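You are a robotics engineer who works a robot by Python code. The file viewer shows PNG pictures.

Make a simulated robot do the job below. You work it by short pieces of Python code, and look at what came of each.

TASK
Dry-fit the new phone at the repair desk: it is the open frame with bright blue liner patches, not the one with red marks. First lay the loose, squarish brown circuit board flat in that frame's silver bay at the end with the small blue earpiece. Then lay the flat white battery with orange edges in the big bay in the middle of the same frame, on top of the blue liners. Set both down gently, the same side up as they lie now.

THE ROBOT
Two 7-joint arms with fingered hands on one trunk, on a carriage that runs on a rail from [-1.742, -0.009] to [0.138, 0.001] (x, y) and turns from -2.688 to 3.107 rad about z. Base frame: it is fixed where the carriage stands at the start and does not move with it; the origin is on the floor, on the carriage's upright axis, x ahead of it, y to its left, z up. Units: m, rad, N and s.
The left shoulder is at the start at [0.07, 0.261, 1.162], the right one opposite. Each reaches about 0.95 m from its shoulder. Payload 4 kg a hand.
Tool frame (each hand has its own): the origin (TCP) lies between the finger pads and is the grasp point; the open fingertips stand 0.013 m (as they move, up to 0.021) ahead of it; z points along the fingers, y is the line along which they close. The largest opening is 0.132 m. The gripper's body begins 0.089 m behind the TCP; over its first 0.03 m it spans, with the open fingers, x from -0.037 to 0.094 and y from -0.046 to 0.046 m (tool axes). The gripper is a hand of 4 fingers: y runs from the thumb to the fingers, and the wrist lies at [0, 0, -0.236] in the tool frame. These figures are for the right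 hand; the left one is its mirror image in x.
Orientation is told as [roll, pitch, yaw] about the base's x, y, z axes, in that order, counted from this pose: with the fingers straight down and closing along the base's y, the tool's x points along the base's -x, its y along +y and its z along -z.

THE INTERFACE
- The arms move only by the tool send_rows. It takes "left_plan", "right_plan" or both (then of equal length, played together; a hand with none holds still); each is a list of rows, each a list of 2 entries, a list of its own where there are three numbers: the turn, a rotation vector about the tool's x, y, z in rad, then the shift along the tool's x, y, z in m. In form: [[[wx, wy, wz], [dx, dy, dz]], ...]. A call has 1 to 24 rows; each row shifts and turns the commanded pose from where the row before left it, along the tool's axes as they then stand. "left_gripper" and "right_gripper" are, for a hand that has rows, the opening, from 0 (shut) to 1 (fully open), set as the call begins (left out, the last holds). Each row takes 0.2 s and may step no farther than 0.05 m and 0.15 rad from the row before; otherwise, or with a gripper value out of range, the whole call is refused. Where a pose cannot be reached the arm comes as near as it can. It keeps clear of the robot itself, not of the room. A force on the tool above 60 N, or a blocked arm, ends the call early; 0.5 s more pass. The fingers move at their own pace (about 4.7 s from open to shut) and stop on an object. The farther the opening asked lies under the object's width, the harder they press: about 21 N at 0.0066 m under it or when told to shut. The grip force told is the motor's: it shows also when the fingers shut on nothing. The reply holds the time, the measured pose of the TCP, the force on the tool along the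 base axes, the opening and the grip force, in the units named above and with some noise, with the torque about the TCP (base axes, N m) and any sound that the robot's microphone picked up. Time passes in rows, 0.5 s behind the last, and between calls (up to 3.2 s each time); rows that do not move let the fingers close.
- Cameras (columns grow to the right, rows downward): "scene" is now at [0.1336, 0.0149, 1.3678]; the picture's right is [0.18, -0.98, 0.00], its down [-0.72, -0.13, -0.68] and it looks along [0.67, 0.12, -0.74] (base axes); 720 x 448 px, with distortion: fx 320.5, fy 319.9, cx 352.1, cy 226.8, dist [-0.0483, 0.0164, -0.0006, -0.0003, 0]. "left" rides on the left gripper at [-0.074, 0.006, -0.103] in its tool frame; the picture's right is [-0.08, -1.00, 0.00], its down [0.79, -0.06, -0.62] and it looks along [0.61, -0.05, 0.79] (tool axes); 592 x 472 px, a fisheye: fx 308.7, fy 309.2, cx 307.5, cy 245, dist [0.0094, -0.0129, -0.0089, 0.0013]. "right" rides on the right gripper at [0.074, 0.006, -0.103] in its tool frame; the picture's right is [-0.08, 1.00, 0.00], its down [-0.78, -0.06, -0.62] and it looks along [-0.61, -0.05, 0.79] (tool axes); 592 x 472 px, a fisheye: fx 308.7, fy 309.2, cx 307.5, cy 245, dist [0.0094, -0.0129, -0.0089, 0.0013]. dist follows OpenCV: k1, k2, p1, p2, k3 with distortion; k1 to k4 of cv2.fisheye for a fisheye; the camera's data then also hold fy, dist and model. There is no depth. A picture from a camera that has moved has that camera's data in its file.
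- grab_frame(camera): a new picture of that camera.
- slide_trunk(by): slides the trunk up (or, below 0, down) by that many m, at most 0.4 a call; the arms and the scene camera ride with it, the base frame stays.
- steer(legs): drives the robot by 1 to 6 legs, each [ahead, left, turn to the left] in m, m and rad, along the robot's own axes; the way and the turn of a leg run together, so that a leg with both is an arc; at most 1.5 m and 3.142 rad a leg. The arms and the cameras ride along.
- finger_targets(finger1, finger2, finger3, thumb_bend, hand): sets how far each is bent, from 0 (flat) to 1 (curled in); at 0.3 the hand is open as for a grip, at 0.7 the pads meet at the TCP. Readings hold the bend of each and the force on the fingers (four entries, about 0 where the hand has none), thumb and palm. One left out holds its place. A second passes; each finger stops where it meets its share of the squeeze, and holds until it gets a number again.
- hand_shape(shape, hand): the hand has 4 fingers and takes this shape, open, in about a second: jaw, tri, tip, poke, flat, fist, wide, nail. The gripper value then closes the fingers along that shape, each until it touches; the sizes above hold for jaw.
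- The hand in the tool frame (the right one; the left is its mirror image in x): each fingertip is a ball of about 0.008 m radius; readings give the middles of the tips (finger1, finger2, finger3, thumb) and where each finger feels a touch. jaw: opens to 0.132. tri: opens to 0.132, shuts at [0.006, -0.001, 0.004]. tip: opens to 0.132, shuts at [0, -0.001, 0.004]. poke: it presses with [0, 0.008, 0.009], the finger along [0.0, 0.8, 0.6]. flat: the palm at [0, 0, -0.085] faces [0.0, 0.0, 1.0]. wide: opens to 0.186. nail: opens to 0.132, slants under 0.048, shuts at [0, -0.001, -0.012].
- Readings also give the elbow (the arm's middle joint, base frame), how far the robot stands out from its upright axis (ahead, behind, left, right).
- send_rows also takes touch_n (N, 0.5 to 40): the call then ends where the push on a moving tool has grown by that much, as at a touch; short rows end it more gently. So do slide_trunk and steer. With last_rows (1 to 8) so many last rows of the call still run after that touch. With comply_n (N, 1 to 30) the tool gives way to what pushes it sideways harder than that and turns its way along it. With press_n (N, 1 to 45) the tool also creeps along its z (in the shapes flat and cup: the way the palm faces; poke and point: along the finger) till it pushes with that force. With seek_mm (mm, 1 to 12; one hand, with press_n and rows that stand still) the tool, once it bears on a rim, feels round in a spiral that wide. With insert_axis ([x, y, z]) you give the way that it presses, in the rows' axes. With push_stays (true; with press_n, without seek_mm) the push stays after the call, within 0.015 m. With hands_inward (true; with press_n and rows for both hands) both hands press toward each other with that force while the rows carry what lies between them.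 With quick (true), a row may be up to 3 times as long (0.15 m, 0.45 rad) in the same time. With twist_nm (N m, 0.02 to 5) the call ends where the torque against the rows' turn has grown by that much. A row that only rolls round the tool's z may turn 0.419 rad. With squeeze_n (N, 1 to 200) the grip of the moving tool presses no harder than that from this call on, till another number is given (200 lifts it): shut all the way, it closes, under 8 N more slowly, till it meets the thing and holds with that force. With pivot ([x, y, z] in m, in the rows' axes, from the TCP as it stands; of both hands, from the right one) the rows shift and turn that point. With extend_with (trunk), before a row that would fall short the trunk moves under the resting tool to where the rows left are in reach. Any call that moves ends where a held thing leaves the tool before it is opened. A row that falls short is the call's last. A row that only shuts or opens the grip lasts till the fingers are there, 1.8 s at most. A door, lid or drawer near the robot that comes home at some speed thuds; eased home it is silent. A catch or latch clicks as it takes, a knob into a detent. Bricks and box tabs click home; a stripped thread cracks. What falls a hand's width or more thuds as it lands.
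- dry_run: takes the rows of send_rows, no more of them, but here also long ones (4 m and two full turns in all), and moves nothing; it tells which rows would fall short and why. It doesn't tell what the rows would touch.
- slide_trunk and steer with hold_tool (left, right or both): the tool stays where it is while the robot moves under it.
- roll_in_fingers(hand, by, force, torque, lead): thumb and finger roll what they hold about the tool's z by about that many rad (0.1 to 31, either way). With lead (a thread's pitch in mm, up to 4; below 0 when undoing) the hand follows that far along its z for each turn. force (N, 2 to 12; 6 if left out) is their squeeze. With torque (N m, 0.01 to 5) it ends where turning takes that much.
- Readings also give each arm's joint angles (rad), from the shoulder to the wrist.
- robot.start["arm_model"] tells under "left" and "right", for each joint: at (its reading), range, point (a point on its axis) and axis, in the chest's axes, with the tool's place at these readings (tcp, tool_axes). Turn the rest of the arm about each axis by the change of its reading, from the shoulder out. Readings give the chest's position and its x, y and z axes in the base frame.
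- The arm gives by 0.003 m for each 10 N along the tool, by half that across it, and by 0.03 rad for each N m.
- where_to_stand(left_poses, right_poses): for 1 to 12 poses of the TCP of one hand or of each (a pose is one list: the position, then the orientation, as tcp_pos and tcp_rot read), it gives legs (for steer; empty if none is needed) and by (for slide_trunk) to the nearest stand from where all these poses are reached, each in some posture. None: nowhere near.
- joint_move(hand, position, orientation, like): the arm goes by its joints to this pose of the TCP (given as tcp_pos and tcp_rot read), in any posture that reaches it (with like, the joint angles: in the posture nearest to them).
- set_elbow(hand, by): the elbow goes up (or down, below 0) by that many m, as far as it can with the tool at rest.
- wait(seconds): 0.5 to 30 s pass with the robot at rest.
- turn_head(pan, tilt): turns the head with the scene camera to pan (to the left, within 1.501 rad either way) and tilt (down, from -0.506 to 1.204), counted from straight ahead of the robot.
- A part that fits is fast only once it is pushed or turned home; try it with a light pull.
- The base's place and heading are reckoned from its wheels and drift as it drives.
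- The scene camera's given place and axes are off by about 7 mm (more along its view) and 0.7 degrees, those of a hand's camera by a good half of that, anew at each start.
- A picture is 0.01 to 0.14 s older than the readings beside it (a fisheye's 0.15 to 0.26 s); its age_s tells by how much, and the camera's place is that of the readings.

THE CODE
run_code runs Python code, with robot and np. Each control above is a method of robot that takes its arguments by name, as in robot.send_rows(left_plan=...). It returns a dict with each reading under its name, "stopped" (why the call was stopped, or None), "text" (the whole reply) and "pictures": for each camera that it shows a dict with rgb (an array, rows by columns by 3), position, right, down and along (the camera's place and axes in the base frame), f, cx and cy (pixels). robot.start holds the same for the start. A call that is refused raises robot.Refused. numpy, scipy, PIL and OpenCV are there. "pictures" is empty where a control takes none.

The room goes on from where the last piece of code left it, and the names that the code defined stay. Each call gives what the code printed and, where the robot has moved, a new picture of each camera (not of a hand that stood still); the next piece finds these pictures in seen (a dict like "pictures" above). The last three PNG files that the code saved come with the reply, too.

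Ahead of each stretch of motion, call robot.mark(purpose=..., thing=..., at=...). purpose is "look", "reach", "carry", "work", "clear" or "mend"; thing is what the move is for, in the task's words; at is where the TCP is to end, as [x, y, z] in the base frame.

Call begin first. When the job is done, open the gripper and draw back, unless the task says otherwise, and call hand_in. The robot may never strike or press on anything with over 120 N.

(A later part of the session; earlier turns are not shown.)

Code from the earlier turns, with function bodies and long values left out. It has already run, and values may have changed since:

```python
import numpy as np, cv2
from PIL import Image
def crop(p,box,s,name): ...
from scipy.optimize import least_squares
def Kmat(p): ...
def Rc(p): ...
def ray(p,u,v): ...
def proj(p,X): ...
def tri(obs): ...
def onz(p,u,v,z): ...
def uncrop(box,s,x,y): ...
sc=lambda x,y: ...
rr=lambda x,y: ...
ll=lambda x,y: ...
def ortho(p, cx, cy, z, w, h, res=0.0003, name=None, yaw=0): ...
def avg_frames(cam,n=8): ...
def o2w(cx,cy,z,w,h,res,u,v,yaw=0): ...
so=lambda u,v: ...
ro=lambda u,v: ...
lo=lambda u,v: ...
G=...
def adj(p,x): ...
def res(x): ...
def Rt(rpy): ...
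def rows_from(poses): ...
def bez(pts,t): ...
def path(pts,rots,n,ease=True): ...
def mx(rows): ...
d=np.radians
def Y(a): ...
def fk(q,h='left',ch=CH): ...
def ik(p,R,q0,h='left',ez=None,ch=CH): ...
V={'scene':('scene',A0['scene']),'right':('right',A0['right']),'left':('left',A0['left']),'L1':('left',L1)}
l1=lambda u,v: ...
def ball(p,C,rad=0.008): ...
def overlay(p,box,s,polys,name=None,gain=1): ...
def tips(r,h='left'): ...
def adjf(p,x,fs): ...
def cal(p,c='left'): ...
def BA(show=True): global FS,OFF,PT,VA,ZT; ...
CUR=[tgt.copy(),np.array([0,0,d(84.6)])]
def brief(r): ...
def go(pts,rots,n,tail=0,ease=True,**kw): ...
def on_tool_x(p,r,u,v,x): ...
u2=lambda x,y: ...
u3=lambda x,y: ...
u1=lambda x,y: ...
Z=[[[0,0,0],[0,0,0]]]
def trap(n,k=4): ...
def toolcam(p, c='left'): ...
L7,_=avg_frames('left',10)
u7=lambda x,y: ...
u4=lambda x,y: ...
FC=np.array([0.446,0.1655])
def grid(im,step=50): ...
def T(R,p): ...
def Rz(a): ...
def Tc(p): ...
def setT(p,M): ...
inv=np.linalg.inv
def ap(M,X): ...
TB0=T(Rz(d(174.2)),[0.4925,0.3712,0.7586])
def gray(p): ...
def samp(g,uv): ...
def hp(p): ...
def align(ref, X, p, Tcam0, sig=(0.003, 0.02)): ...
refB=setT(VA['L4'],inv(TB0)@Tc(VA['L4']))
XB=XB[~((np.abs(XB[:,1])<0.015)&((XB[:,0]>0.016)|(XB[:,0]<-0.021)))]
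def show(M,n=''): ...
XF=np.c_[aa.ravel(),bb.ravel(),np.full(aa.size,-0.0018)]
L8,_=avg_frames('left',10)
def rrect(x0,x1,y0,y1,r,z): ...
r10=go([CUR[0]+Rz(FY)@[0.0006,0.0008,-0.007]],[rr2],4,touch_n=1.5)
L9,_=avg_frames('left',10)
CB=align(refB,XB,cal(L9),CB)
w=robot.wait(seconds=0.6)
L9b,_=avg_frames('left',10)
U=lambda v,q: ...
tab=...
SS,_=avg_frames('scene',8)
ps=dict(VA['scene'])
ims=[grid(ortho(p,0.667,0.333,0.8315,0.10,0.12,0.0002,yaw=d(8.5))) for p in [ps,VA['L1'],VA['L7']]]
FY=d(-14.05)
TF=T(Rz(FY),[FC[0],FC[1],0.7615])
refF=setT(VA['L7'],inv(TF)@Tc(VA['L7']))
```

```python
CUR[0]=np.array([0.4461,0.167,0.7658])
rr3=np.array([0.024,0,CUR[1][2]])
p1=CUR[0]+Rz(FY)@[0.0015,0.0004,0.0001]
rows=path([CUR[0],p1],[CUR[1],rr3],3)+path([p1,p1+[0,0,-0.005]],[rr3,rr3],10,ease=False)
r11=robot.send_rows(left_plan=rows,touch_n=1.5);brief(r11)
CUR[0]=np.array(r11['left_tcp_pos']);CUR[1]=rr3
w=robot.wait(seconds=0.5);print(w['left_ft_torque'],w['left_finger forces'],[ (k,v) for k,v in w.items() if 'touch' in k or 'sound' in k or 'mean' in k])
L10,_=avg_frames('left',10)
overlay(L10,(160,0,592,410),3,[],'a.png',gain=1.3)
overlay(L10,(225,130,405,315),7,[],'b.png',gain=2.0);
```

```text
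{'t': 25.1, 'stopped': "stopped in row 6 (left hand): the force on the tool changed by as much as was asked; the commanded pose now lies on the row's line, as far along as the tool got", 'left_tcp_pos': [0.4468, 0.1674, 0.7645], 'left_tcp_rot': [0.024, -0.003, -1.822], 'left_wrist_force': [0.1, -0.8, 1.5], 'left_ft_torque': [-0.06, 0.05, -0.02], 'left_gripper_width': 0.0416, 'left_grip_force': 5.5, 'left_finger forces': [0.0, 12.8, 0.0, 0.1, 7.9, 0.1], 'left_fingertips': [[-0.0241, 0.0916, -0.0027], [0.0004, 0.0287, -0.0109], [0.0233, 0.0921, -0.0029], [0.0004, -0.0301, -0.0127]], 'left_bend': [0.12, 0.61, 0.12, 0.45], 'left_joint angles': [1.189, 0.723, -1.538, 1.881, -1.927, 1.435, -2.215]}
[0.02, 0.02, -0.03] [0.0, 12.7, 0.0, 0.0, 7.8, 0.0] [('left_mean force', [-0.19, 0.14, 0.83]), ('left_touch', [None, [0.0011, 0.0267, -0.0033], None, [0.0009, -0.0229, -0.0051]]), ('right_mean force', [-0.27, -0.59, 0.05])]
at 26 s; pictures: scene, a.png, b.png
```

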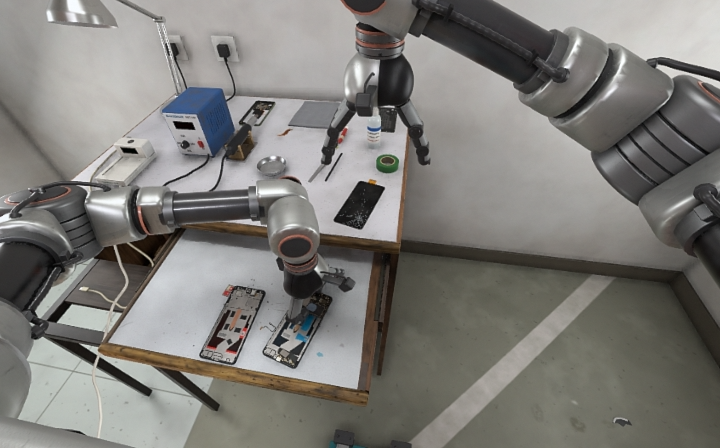

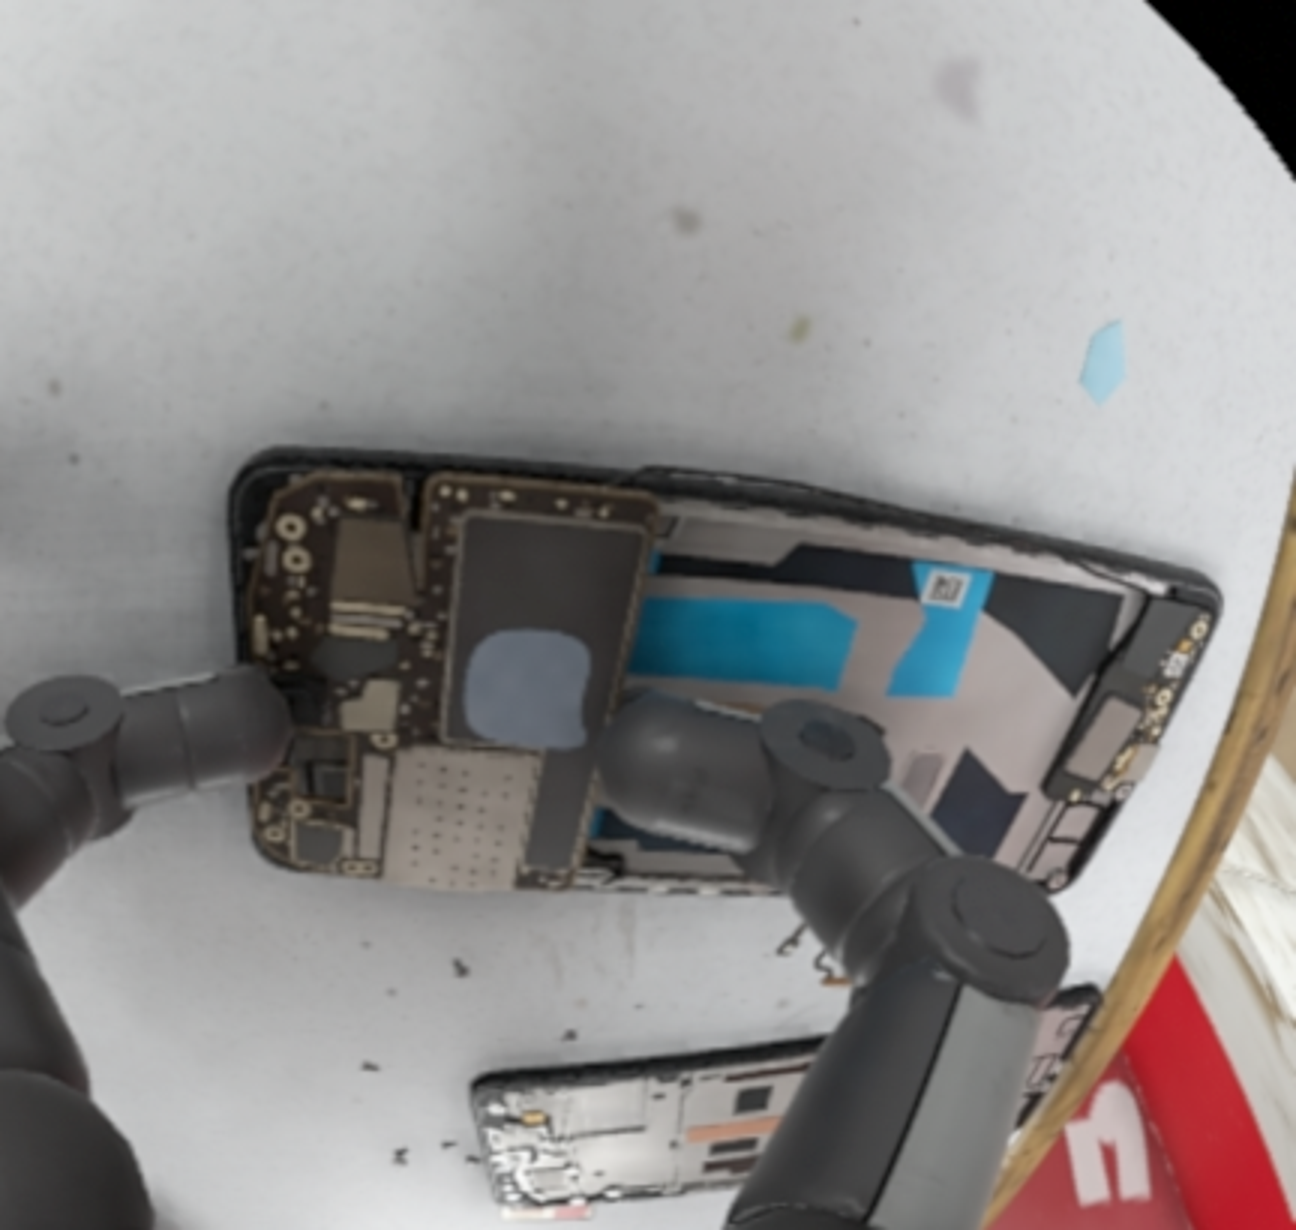

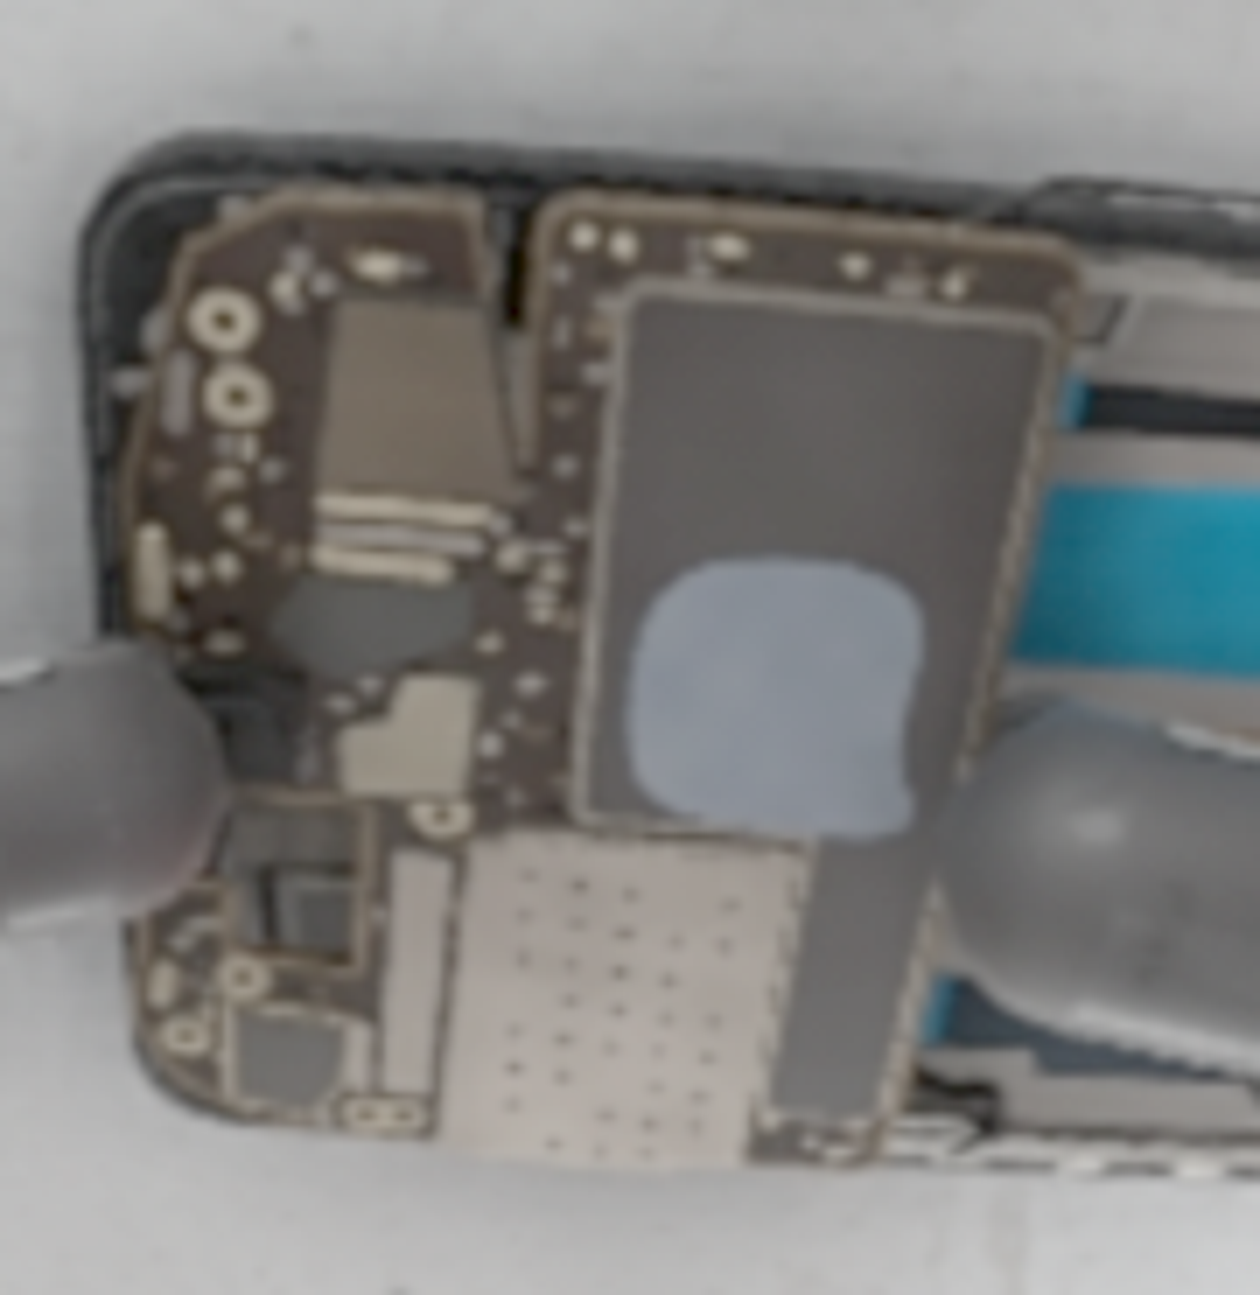

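```python
def pnp(p,obs):
    X=np.array([PT[k] for k in obs]);uv=np.array([obs[k] for k in obs])
    s=least_squares(lambda x:np.r_[((proj(adj(p,x),X)-uv)/0.4).ravel(),x[:3]/0.002,x[3:]/0.006],np.zeros(6))
    print('pnp rms px',np.sqrt(np.mean(s.fun[:-6]**2))*0.4,s.x);return adj(p,s.x)
u3x=lambda D:{k:uncrop((160,0),3,*q) for k,q in D.items()}
P10=pnp(cal(L10),u3x({'t_grey':(959,87),'t_s4':(686,220),'t_s10':(800,328),'t_blue':(1104,362),'t_A':(55,387),'t_B':(74,459),'t_spot2':(461,968),'t_spot1':(371,1066),'t_spot3':(570,1035),'qr':(946,587),'f1':(887,695),'f2':(953,695),'f5':(1076,697),'f6':(968,748)}))
CB=align(refB,XB,cal(L10),CB)
show(inv(TF)@Tc(P10)@inv(CB),'board in frame')
robot.mark(purpose="clear",thing="brown circuit board",at=[0.4468,0.1674,0.80])
r12=robot.send_rows(left_plan=Z*3,left_gripper=0.049/0.132);brief(r12)
print([ (k,v) for k,v in r12.items() if 'touch' in k or 'sound' in k or 'mean' in k])
L11,_=avg_frames('left',10)
CB1=align(refB,XB,cal(L11),CB,sig=(0.005,0.06))
show(inv(TF)@Tc(P10)@inv(CB1),'board in frame after')
overlay(L11,(160,0,592,410),3,[],'a.png',gain=1.3)
overlay(L11,(225,130,405,315),7,[],'b.png',gain=2.0);
```

```text
pnp rms px 0.18494137921801732 [ 0.0007 -0.0013 -0.0002  0.0018 -0.0016  0.0034]
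ncc 0.865 [-0.     -0.      0.     -0.0099 -0.002  -0.0006]
board in frame [0.0027 0.0025 0.0034] [-0.3511 -0.0654 -0.1237]
{'t': 27.3, 'stopped': None, 'left_tcp_pos': [0.4469, 0.1674, 0.7642], 'left_tcp_rot': [0.024, -0.003, -1.822], 'left_wrist_force': [-0.4, 0.7, 0.0], 'left_ft_torque': [-0.03, -0.01, -0.03], 'left_gripper_width': 0.0497, 'left_grip_force': 0.0, 'left_finger forces': [0.0, 0.0, 0.0, 0.0, 0.0, 0.0], 'left_fingertips': [[-0.0234, 0.0998, -0.0085], [-0.0001, 0.032, -0.0096], [0.0227, 0.1009, -0.0109], [0.0002, -0.0343, -0.011]], 'left_bend': [0.03, 0.59, 0.03, 0.42], 'left_joint angles': [1.189, 0.723, -1.538, 1.881, -1.929, 1.435, -2.215]}
[('left_mean force', [-0.05, -0.01, 0.17]), ('right_mean force', [-0.11, 0.25, -0.11])]
ncc 0.805 [ 0.0003  0.      0.0009  0.0396 -0.0154 -0.0075]
board in frame after [0.0024 0.0024 0.0025] [-2.6183  0.8287  0.2825]
at 27 s; pictures: scene, left, a.png, b.png
```

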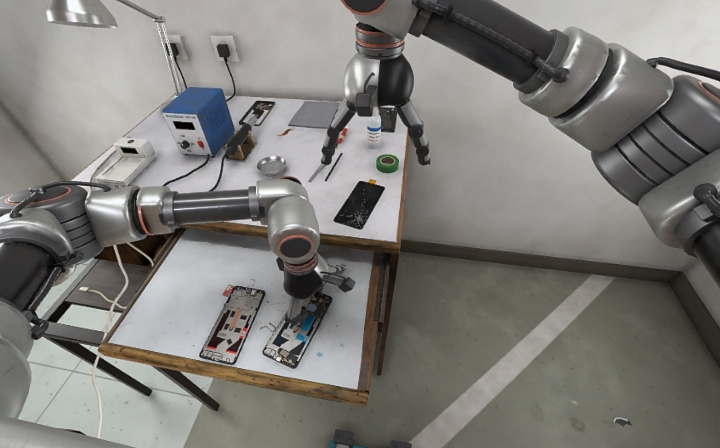

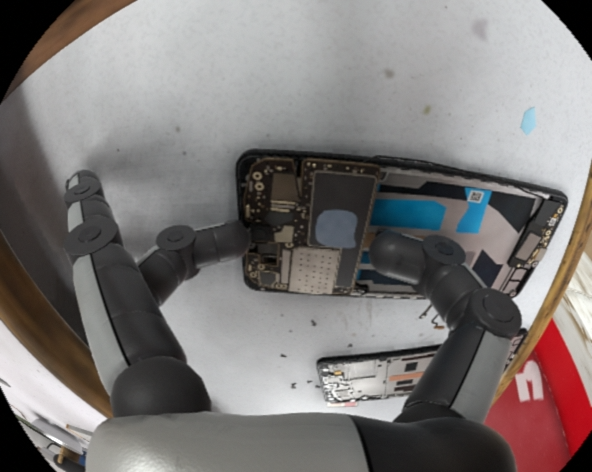

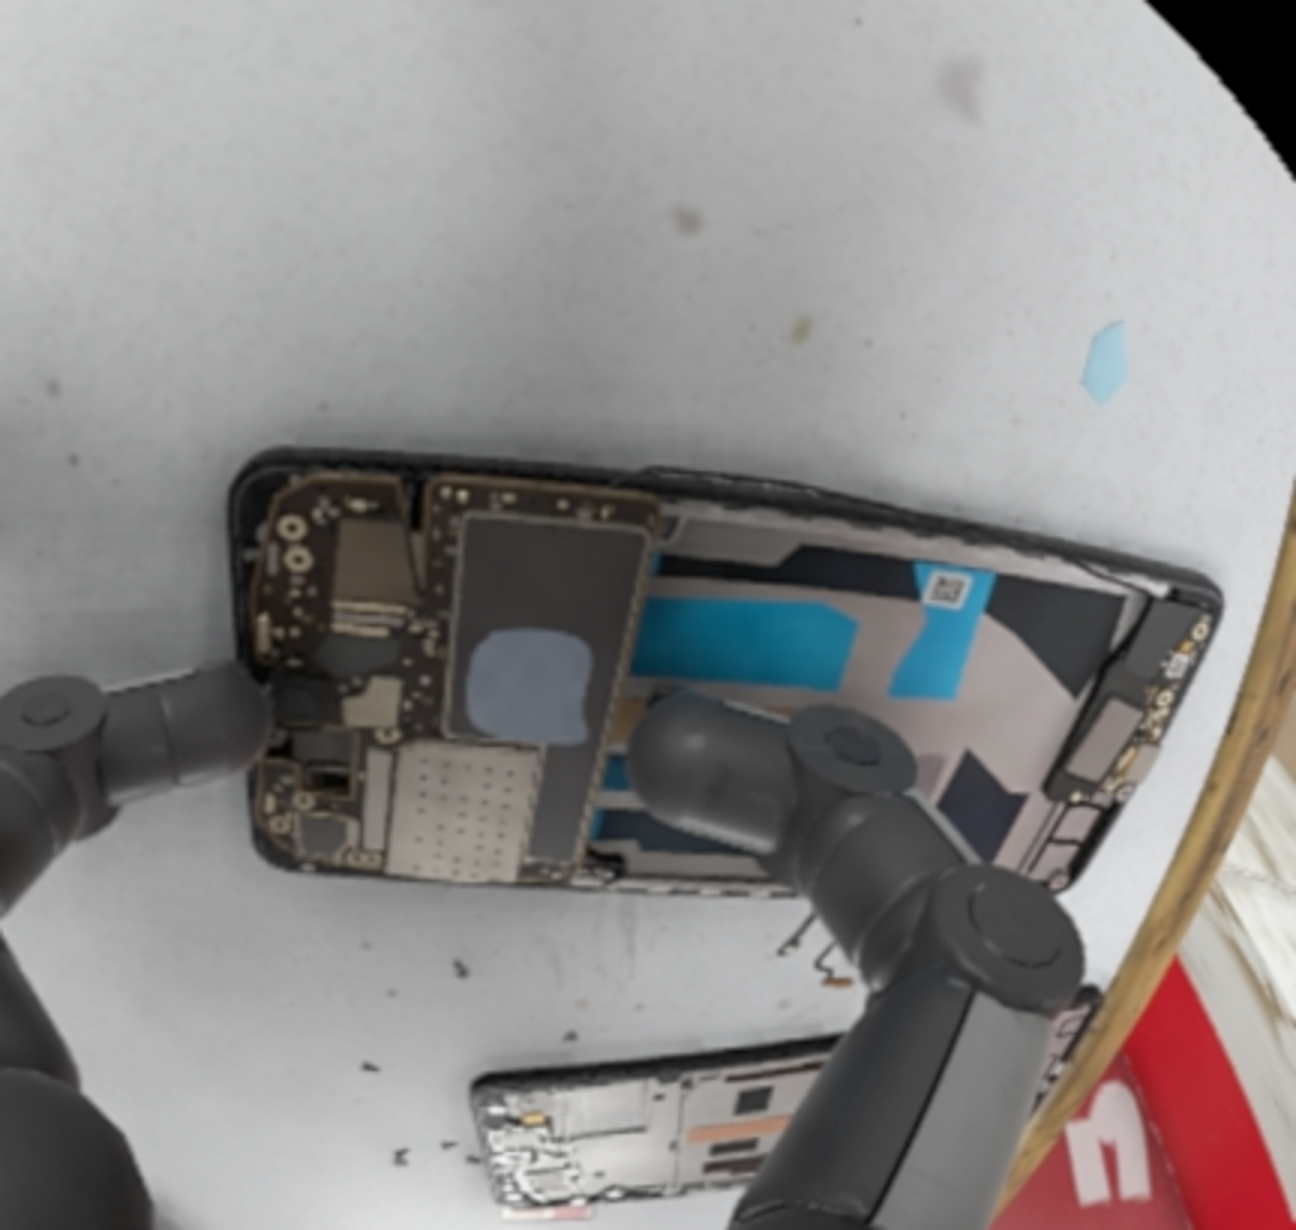

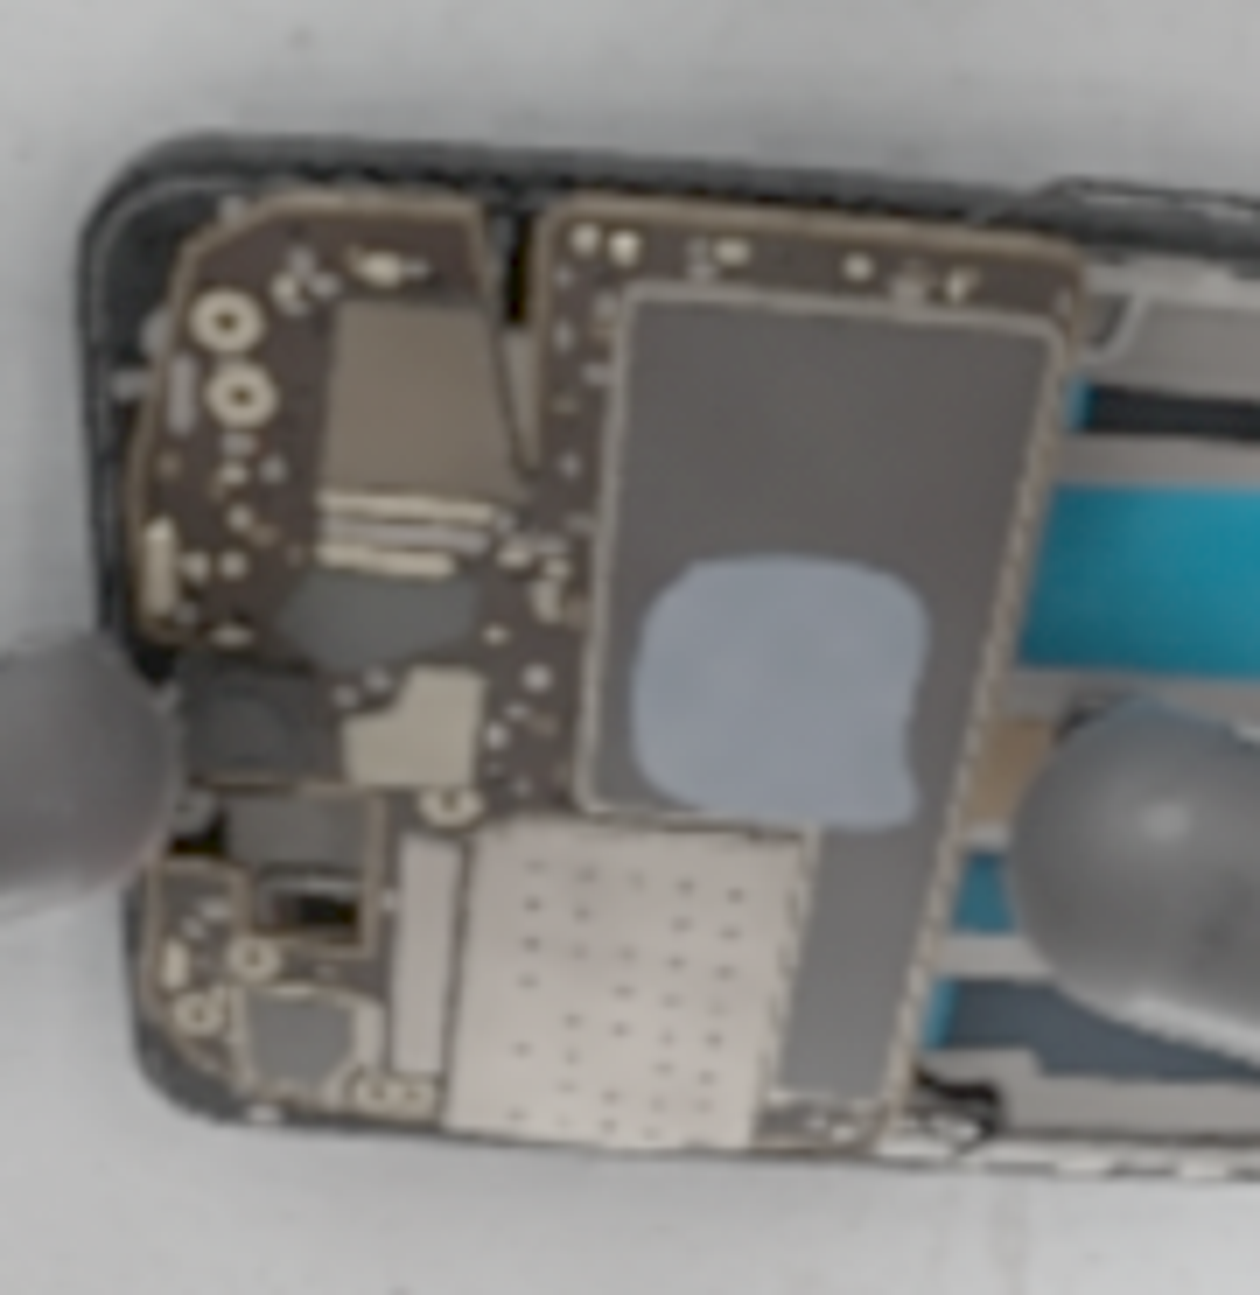

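```python
L11,_=avg_frames('left',16)
CF10=inv(TF)@Tc(P10)
uv=proj(setT(P10,CF10),XF);ok=(uv[:,1]<226)|((uv[:,0]>474)&(uv[:,1]<268))
Xall=np.vstack([XF[ok]]+[rrect(-0.131-e,0.031+e,-0.0342-e,0.0396+e,0.008,0) for e in [0,0.0005,0.001,0.0015]])
uv=proj(setT(P10,CF10),Xall);Xall=Xall[~((uv[:,0]<260)&(uv[:,1]>210)&(uv[:,1]<270))&(uv[:,1]<272)]
CF11=align(setT(P10,CF10),Xall,cal(L11),CF10,sig=(0.001,0.003))
CB11=align(setT(cal(L10),CB),XB,cal(L11),CB1,sig=(0.01,0.2))
M=CF11@inv(CB11);show(M,'after');M0=CF10@inv(CB);show(M0,'before')
cor=np.array([[-0.026,-0.0357,0],[0.017,-0.0352,0],[0.025,0.028,0],[-0.026,0.035,0]])
print((ap(M,cor)-ap(M0,cor))*1000);print(ap(M,cor))
pF=setT(cal(L11),CF11)
im=ortho(pF,0.0,0.0027,0.0025,0.09,0.08,0.00008);Image.fromarray((255*(im/255.)**.5).astype(np.uint8)).save('a.png')
im=ortho(refF,0.0,0.0027,0.0025,0.09,0.08,0.00008);Image.fromarray((255*(im/255.)**.5).astype(np.uint8)).save('b.png')
Image.fromarray(np.vstack([overlay(L11,(230,140,420,185),8,[],gain=2.4),overlay(L8,(230,132,420,177),8,[],gain=2.4),overlay(L11,(230,265,420,310),8,[],gain=2.0)])).save('c.png')
```

```text
ncc 0.994 [ 0.0001  0.     -0.0004  0.0006 -0.0004  0.0001]
ncc 0.929 [ 0.      0.     -0.      0.0015 -0.0031 -0.0006]
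after [0.0024 0.0024 0.0022] [-2.6702  0.9846  0.311 ]
before [0.0027 0.0025 0.0034] [-0.3511 -0.0654 -0.1237]
[[ 0.0409 -0.2026  0.7089]
 [ 0.0299  0.123  -0.0993]
 [-0.5016  0.1152 -2.8026]
 [-0.5522 -0.2793 -2.1512]]
[[-0.0234 -0.0334  0.0043]
 [ 0.0196 -0.0327  0.0035]
 [ 0.0272  0.0305  0.0005]
 [-0.0238  0.0372  0.001 ]]
at 27 s; pictures: a.png, b.png, c.png
```

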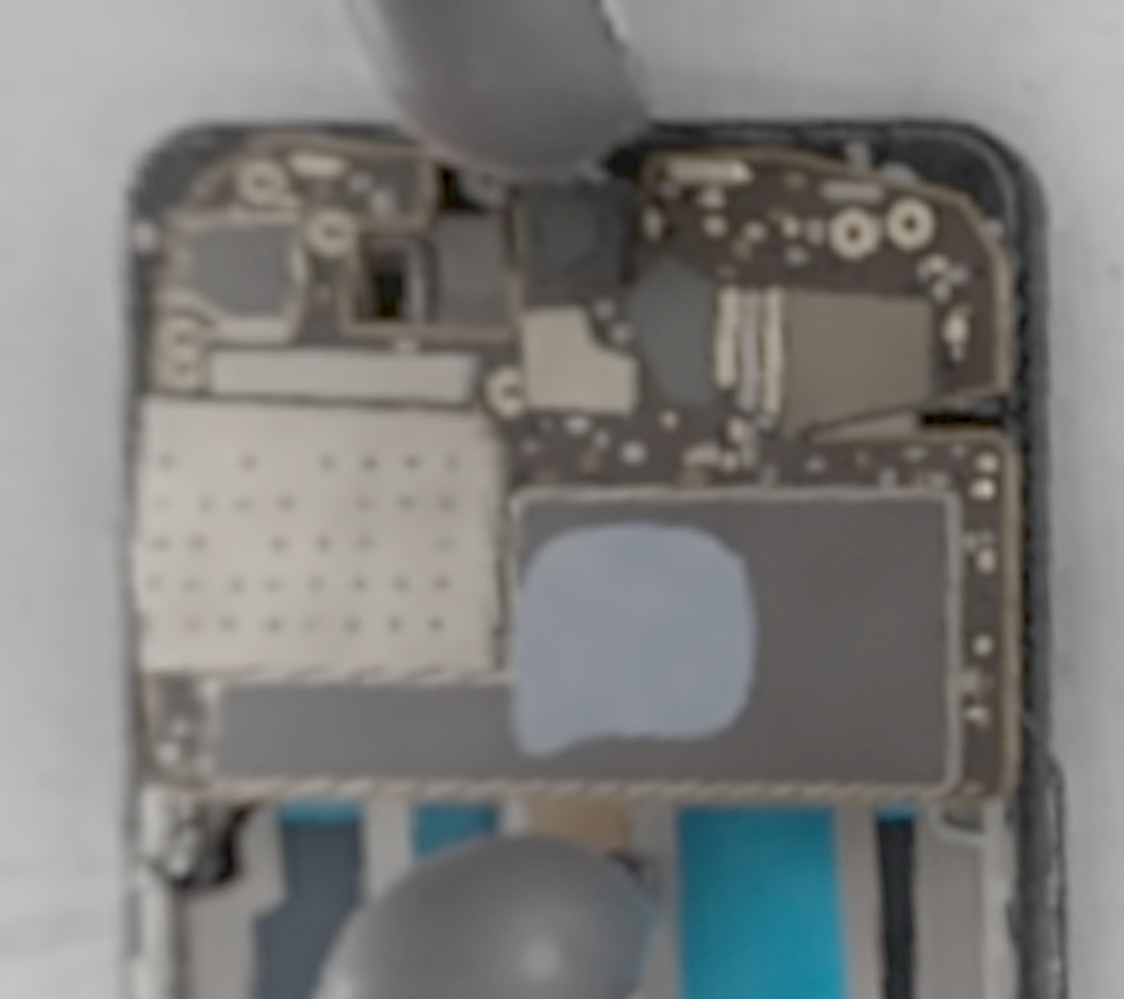

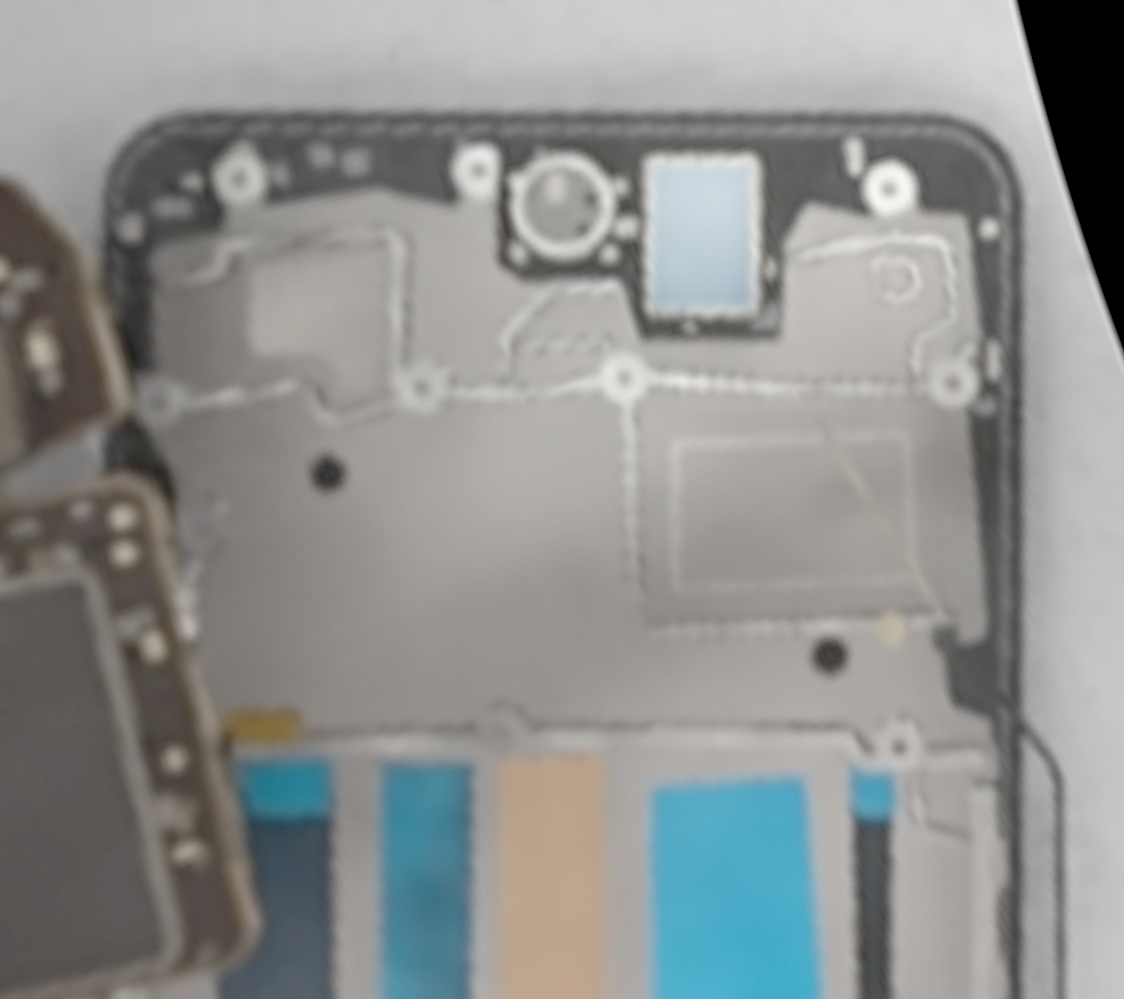

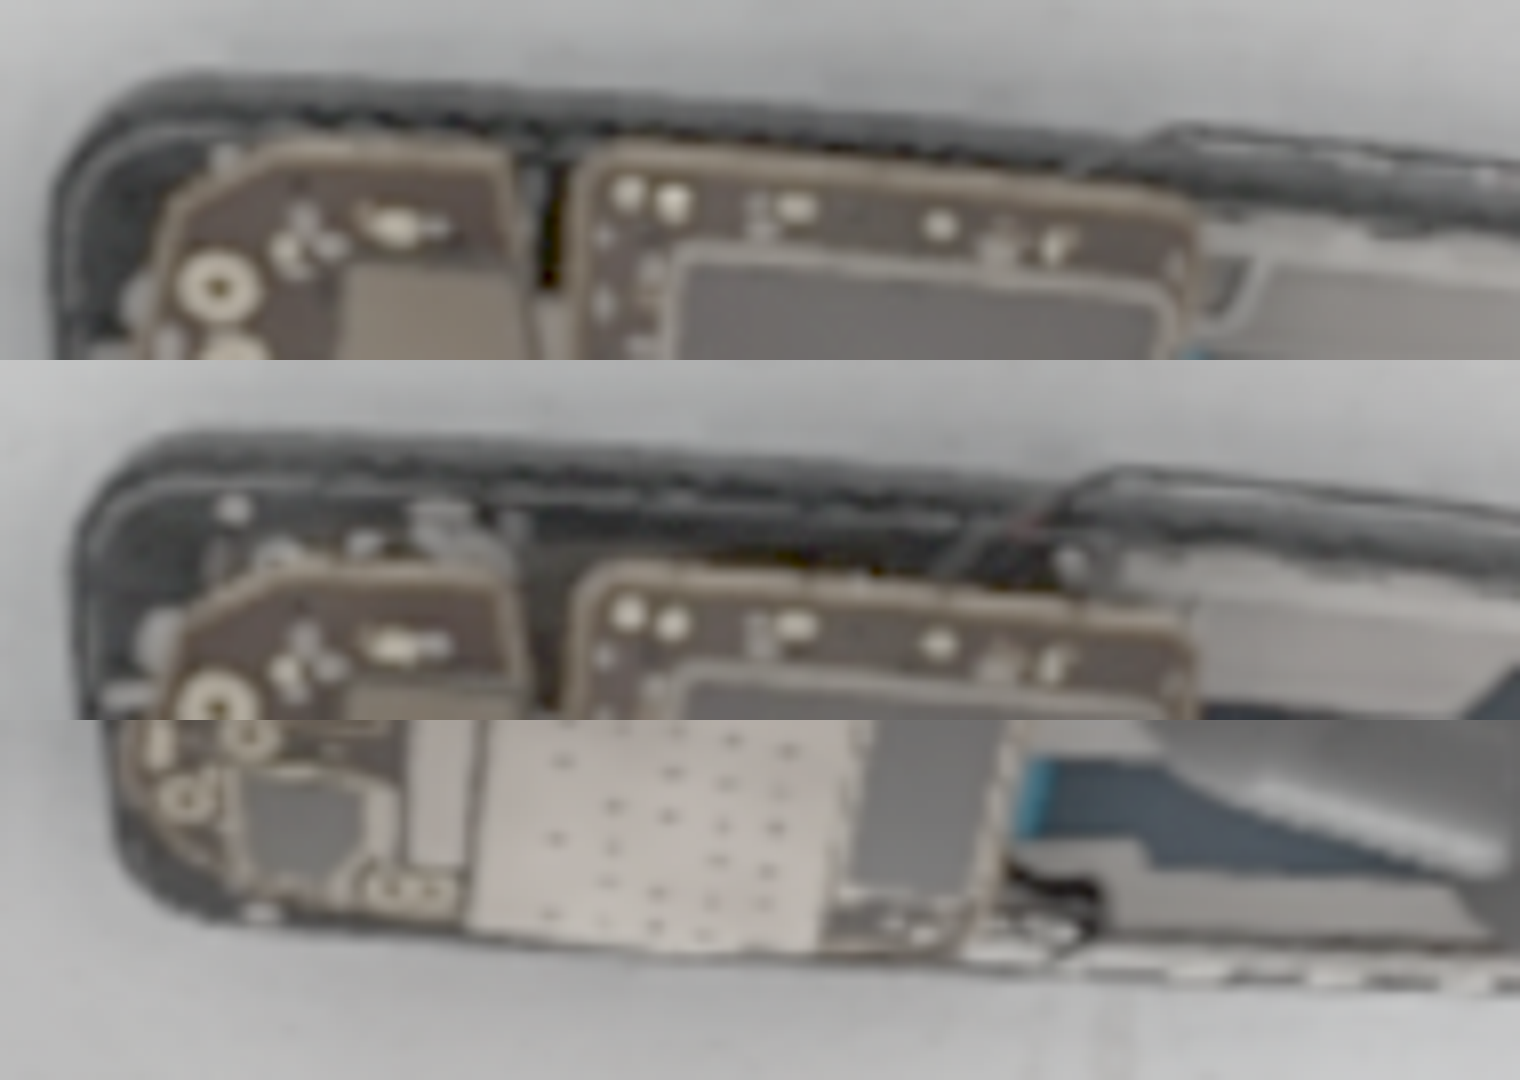

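```python
CUR[0]=np.array([0.4469,0.1674,0.7643])
rb=np.array([0,0,d(8.5)]);pb=np.array([0.660,0.331,0.90])
cp=[CUR[0],[0.444,0.167,0.87],[0.43,0.34,0.92],pb];cr=[CUR[1],CUR[1],np.array([0,0,d(-20)]),rb]
ts=np.linspace(0,1,21);ts=0.35*ts+0.65*(0.5-0.5*np.cos(np.pi*ts))
for t in ts:
    p=bez(cp,t);R=Rt(bez(cr,t));sp=p+np.array([[0.03,0.111,0],[-0.03,0.111,0]])@R.T
    print(p,round(np.degrees(bez(cr,t)[2]),1),sp[:,0].max().round(3),np.linalg.norm((p-[0.55,0.131,0])[:2]).round(3))
rows=path(cp,cr,20);print(mx(rows),robot.dry_run(left_plan=rows)['text'])
```

```text
[0.4469 0.1674 0.7643] -104.1 0.562 0.109
[0.4467 0.1676 0.771 ] -104.0 0.562 0.11
[0.4464 0.1686 0.78  ] -103.5 0.561 0.11
[0.4461 0.1711 0.7909] -102.2 0.561 0.111
[0.4458 0.1755 0.8032] -100.0 0.56 0.113
[0.4458 0.1824 0.8166] -96.5 0.559 0.116
[0.4464 0.192  0.8303] -91.6 0.558 0.12
[0.4482 0.2043 0.844 ] -85.2 0.561 0.125
[0.4517 0.2189 0.857 ] -77.3 0.567 0.132
[0.4575 0.2352 0.8689] -68.3 0.572 0.139
[0.4661 0.2524 0.8793] -58.5 0.576 0.148
[0.478  0.2695 0.8879] -48.3 0.581 0.156
[0.4934 0.2855 0.8947] -38.1 0.585 0.165
[0.512  0.2996 0.8995] -28.4 0.591 0.173
[0.5334 0.3111 0.9025] -19.6 0.599 0.181
[0.5568 0.3199 0.904 ] -11.8 0.609 0.189
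[0.5811 0.3259 0.9043] -5.4 0.621 0.197
[0.6048 0.3294 0.9037] -0.2 0.635 0.206
[0.6267 0.331  0.9025] 3.7 0.649 0.214
[0.6455 0.3313 0.9012] 6.6 0.663 0.222
[0.66  0.331 0.9  ] 8.5 0.673 0.228
(np.float64(0.17868795387382908), np.float64(0.02501744149665353)) every row is in reach
left fingertips at the last pose, as now bent (base frame): [[0.67, 0.431, 0.909], [0.657, 0.362, 0.91], [0.624, 0.427, 0.911], [0.666, 0.296, 0.911]]
at 27 s; pictures: scene
```

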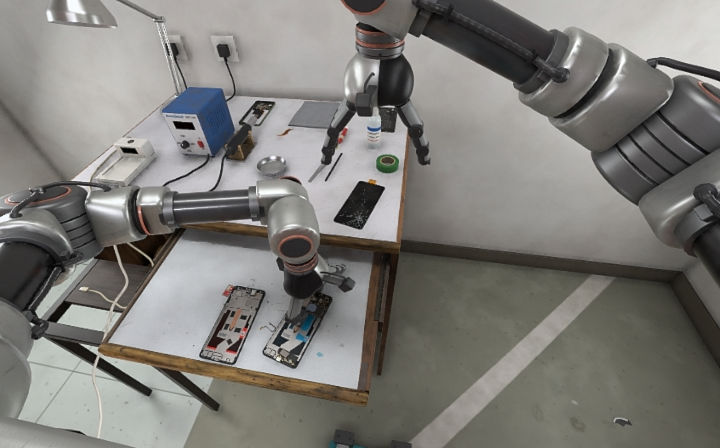

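```python
rows=path(cp,cr,24);print(mx(rows))
r13=robot.send_rows(left_plan=rows[:5]);brief(r13)
L12,_=avg_frames('left',6)
robot.mark(purpose="reach",thing="white battery with orange edges",at=[0.666,0.333,0.85])
if not r13['stopped']:
    r14=robot.send_rows(left_plan=rows[5:],left_gripper=1.0);brief(r14)
    CUR[0]=pb.copy();CUR[1]=rb.copy()
    if not r14['stopped']:
        r15=robot.hand_shape(shape="jaw",hand="left");brief(r15)
```

```text
(np.float64(0.14897625685170704), np.float64(0.02087632691484371))
{'t': 28.7, 'stopped': None, 'left_tcp_pos': [0.4443, 0.1755, 0.8062], 'left_tcp_rot': [0.027, 0.003, -1.74], 'left_wrist_force': [0.1, 0.2, 0.2], 'left_ft_torque': [0.0, -0.04, 0.01], 'left_gripper_width': 0.0497, 'left_grip_force': 0.1, 'left_finger forces': [0.0, 0.1, 0.1, 0.0, 0.0, 0.0], 'left_fingertips': [[-0.0237, 0.1037, -0.0118], [-0.0001, 0.032, -0.0096], [0.0224, 0.1028, -0.0121], [0.0002, -0.0343, -0.011]], 'left_bend': [0.01, 0.59, 0.02, 0.42], 'left_joint angles': [1.243, 0.759, -1.497, 1.943, -1.873, 1.503, -2.126]}
{'t': 32.9, 'stopped': None, 'left_tcp_pos': [0.6615, 0.3292, 0.9008], 'left_tcp_rot': [-0.004, 0.006, 0.146], 'left_wrist_force': [-0.9, 0.7, -0.9], 'left_ft_torque': [0.03, -0.02, 0.02], 'left_gripper_width': 0.132, 'left_grip_force': 0.1, 'left_finger forces': [0.0, 0.1, 0.0, 0.0, 0.0, 0.1], 'left_fingertips': [[-0.0237, 0.1037, -0.0118], [0.0005, 0.0744, 0.0055], [0.0224, 0.1028, -0.0121], [0.0003, -0.0765, 0.0036]], 'left_bend': [0.01, 0.3, 0.02, 0.29], 'left_joint angles': [1.389, 0.714, -1.293, 1.117, -1.758, 1.653, -1.049]}
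{'t': 33.8, 'stopped': None, 'left_tcp_pos': [0.661, 0.3295, 0.9007], 'left_tcp_rot': [-0.004, 0.003, 0.145], 'left_wrist_force': [-0.1, -0.5, 0.3], 'left_ft_torque': [-0.01, 0.01, 0.01], 'left_gripper_width': 0.132, 'left_grip_force': 0.0, 'left_finger forces': [0.1, 0.1, 0.1, 0.0, 0.0, 0.0], 'left_fingertips': [[-0.0231, 0.0749, 0.0047], [0.0005, 0.0744, 0.0055], [0.0227, 0.0752, 0.0055], [-0.0004, -0.0749, 0.0038]], 'left_bend': [0.29, 0.3, 0.29, 0.25], 'left_joint angles': [1.388, 0.717, -1.293, 1.121, -1.759, 1.651, -1.047]}
at 34 s; pictures: scene, left
```

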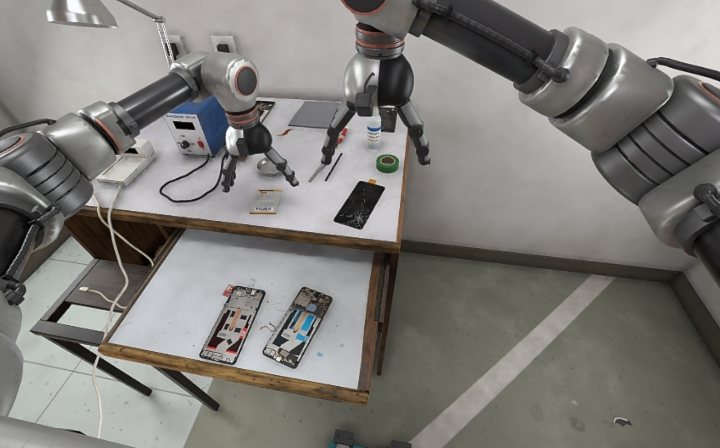

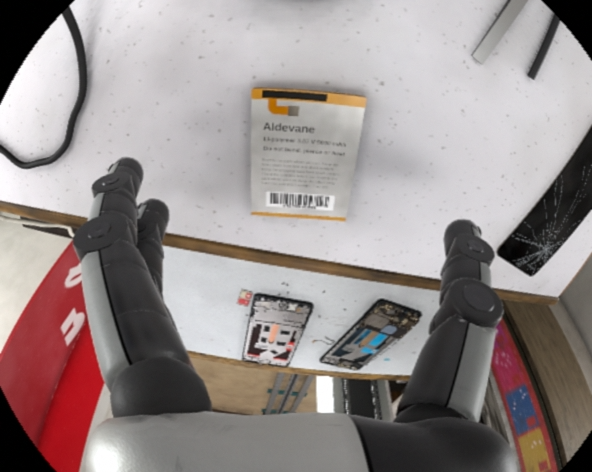

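```python
L13,_=avg_frames('left',10);S2,_=avg_frames('scene',8)
overlay(L13,(215,65,405,245),6,[],'a.png')
overlay(L12,(215,60,555,260),4,[],'b.png',gain=1.6)
Image.fromarray(np.hstack([overlay(S2,(240,180,295,225),12,[]),overlay(S2,(282,278,337,323),12,[],gain=1.4)])).save('c.png')
```

```text
at 34 s; pictures: a.png, b.png, c.png
```

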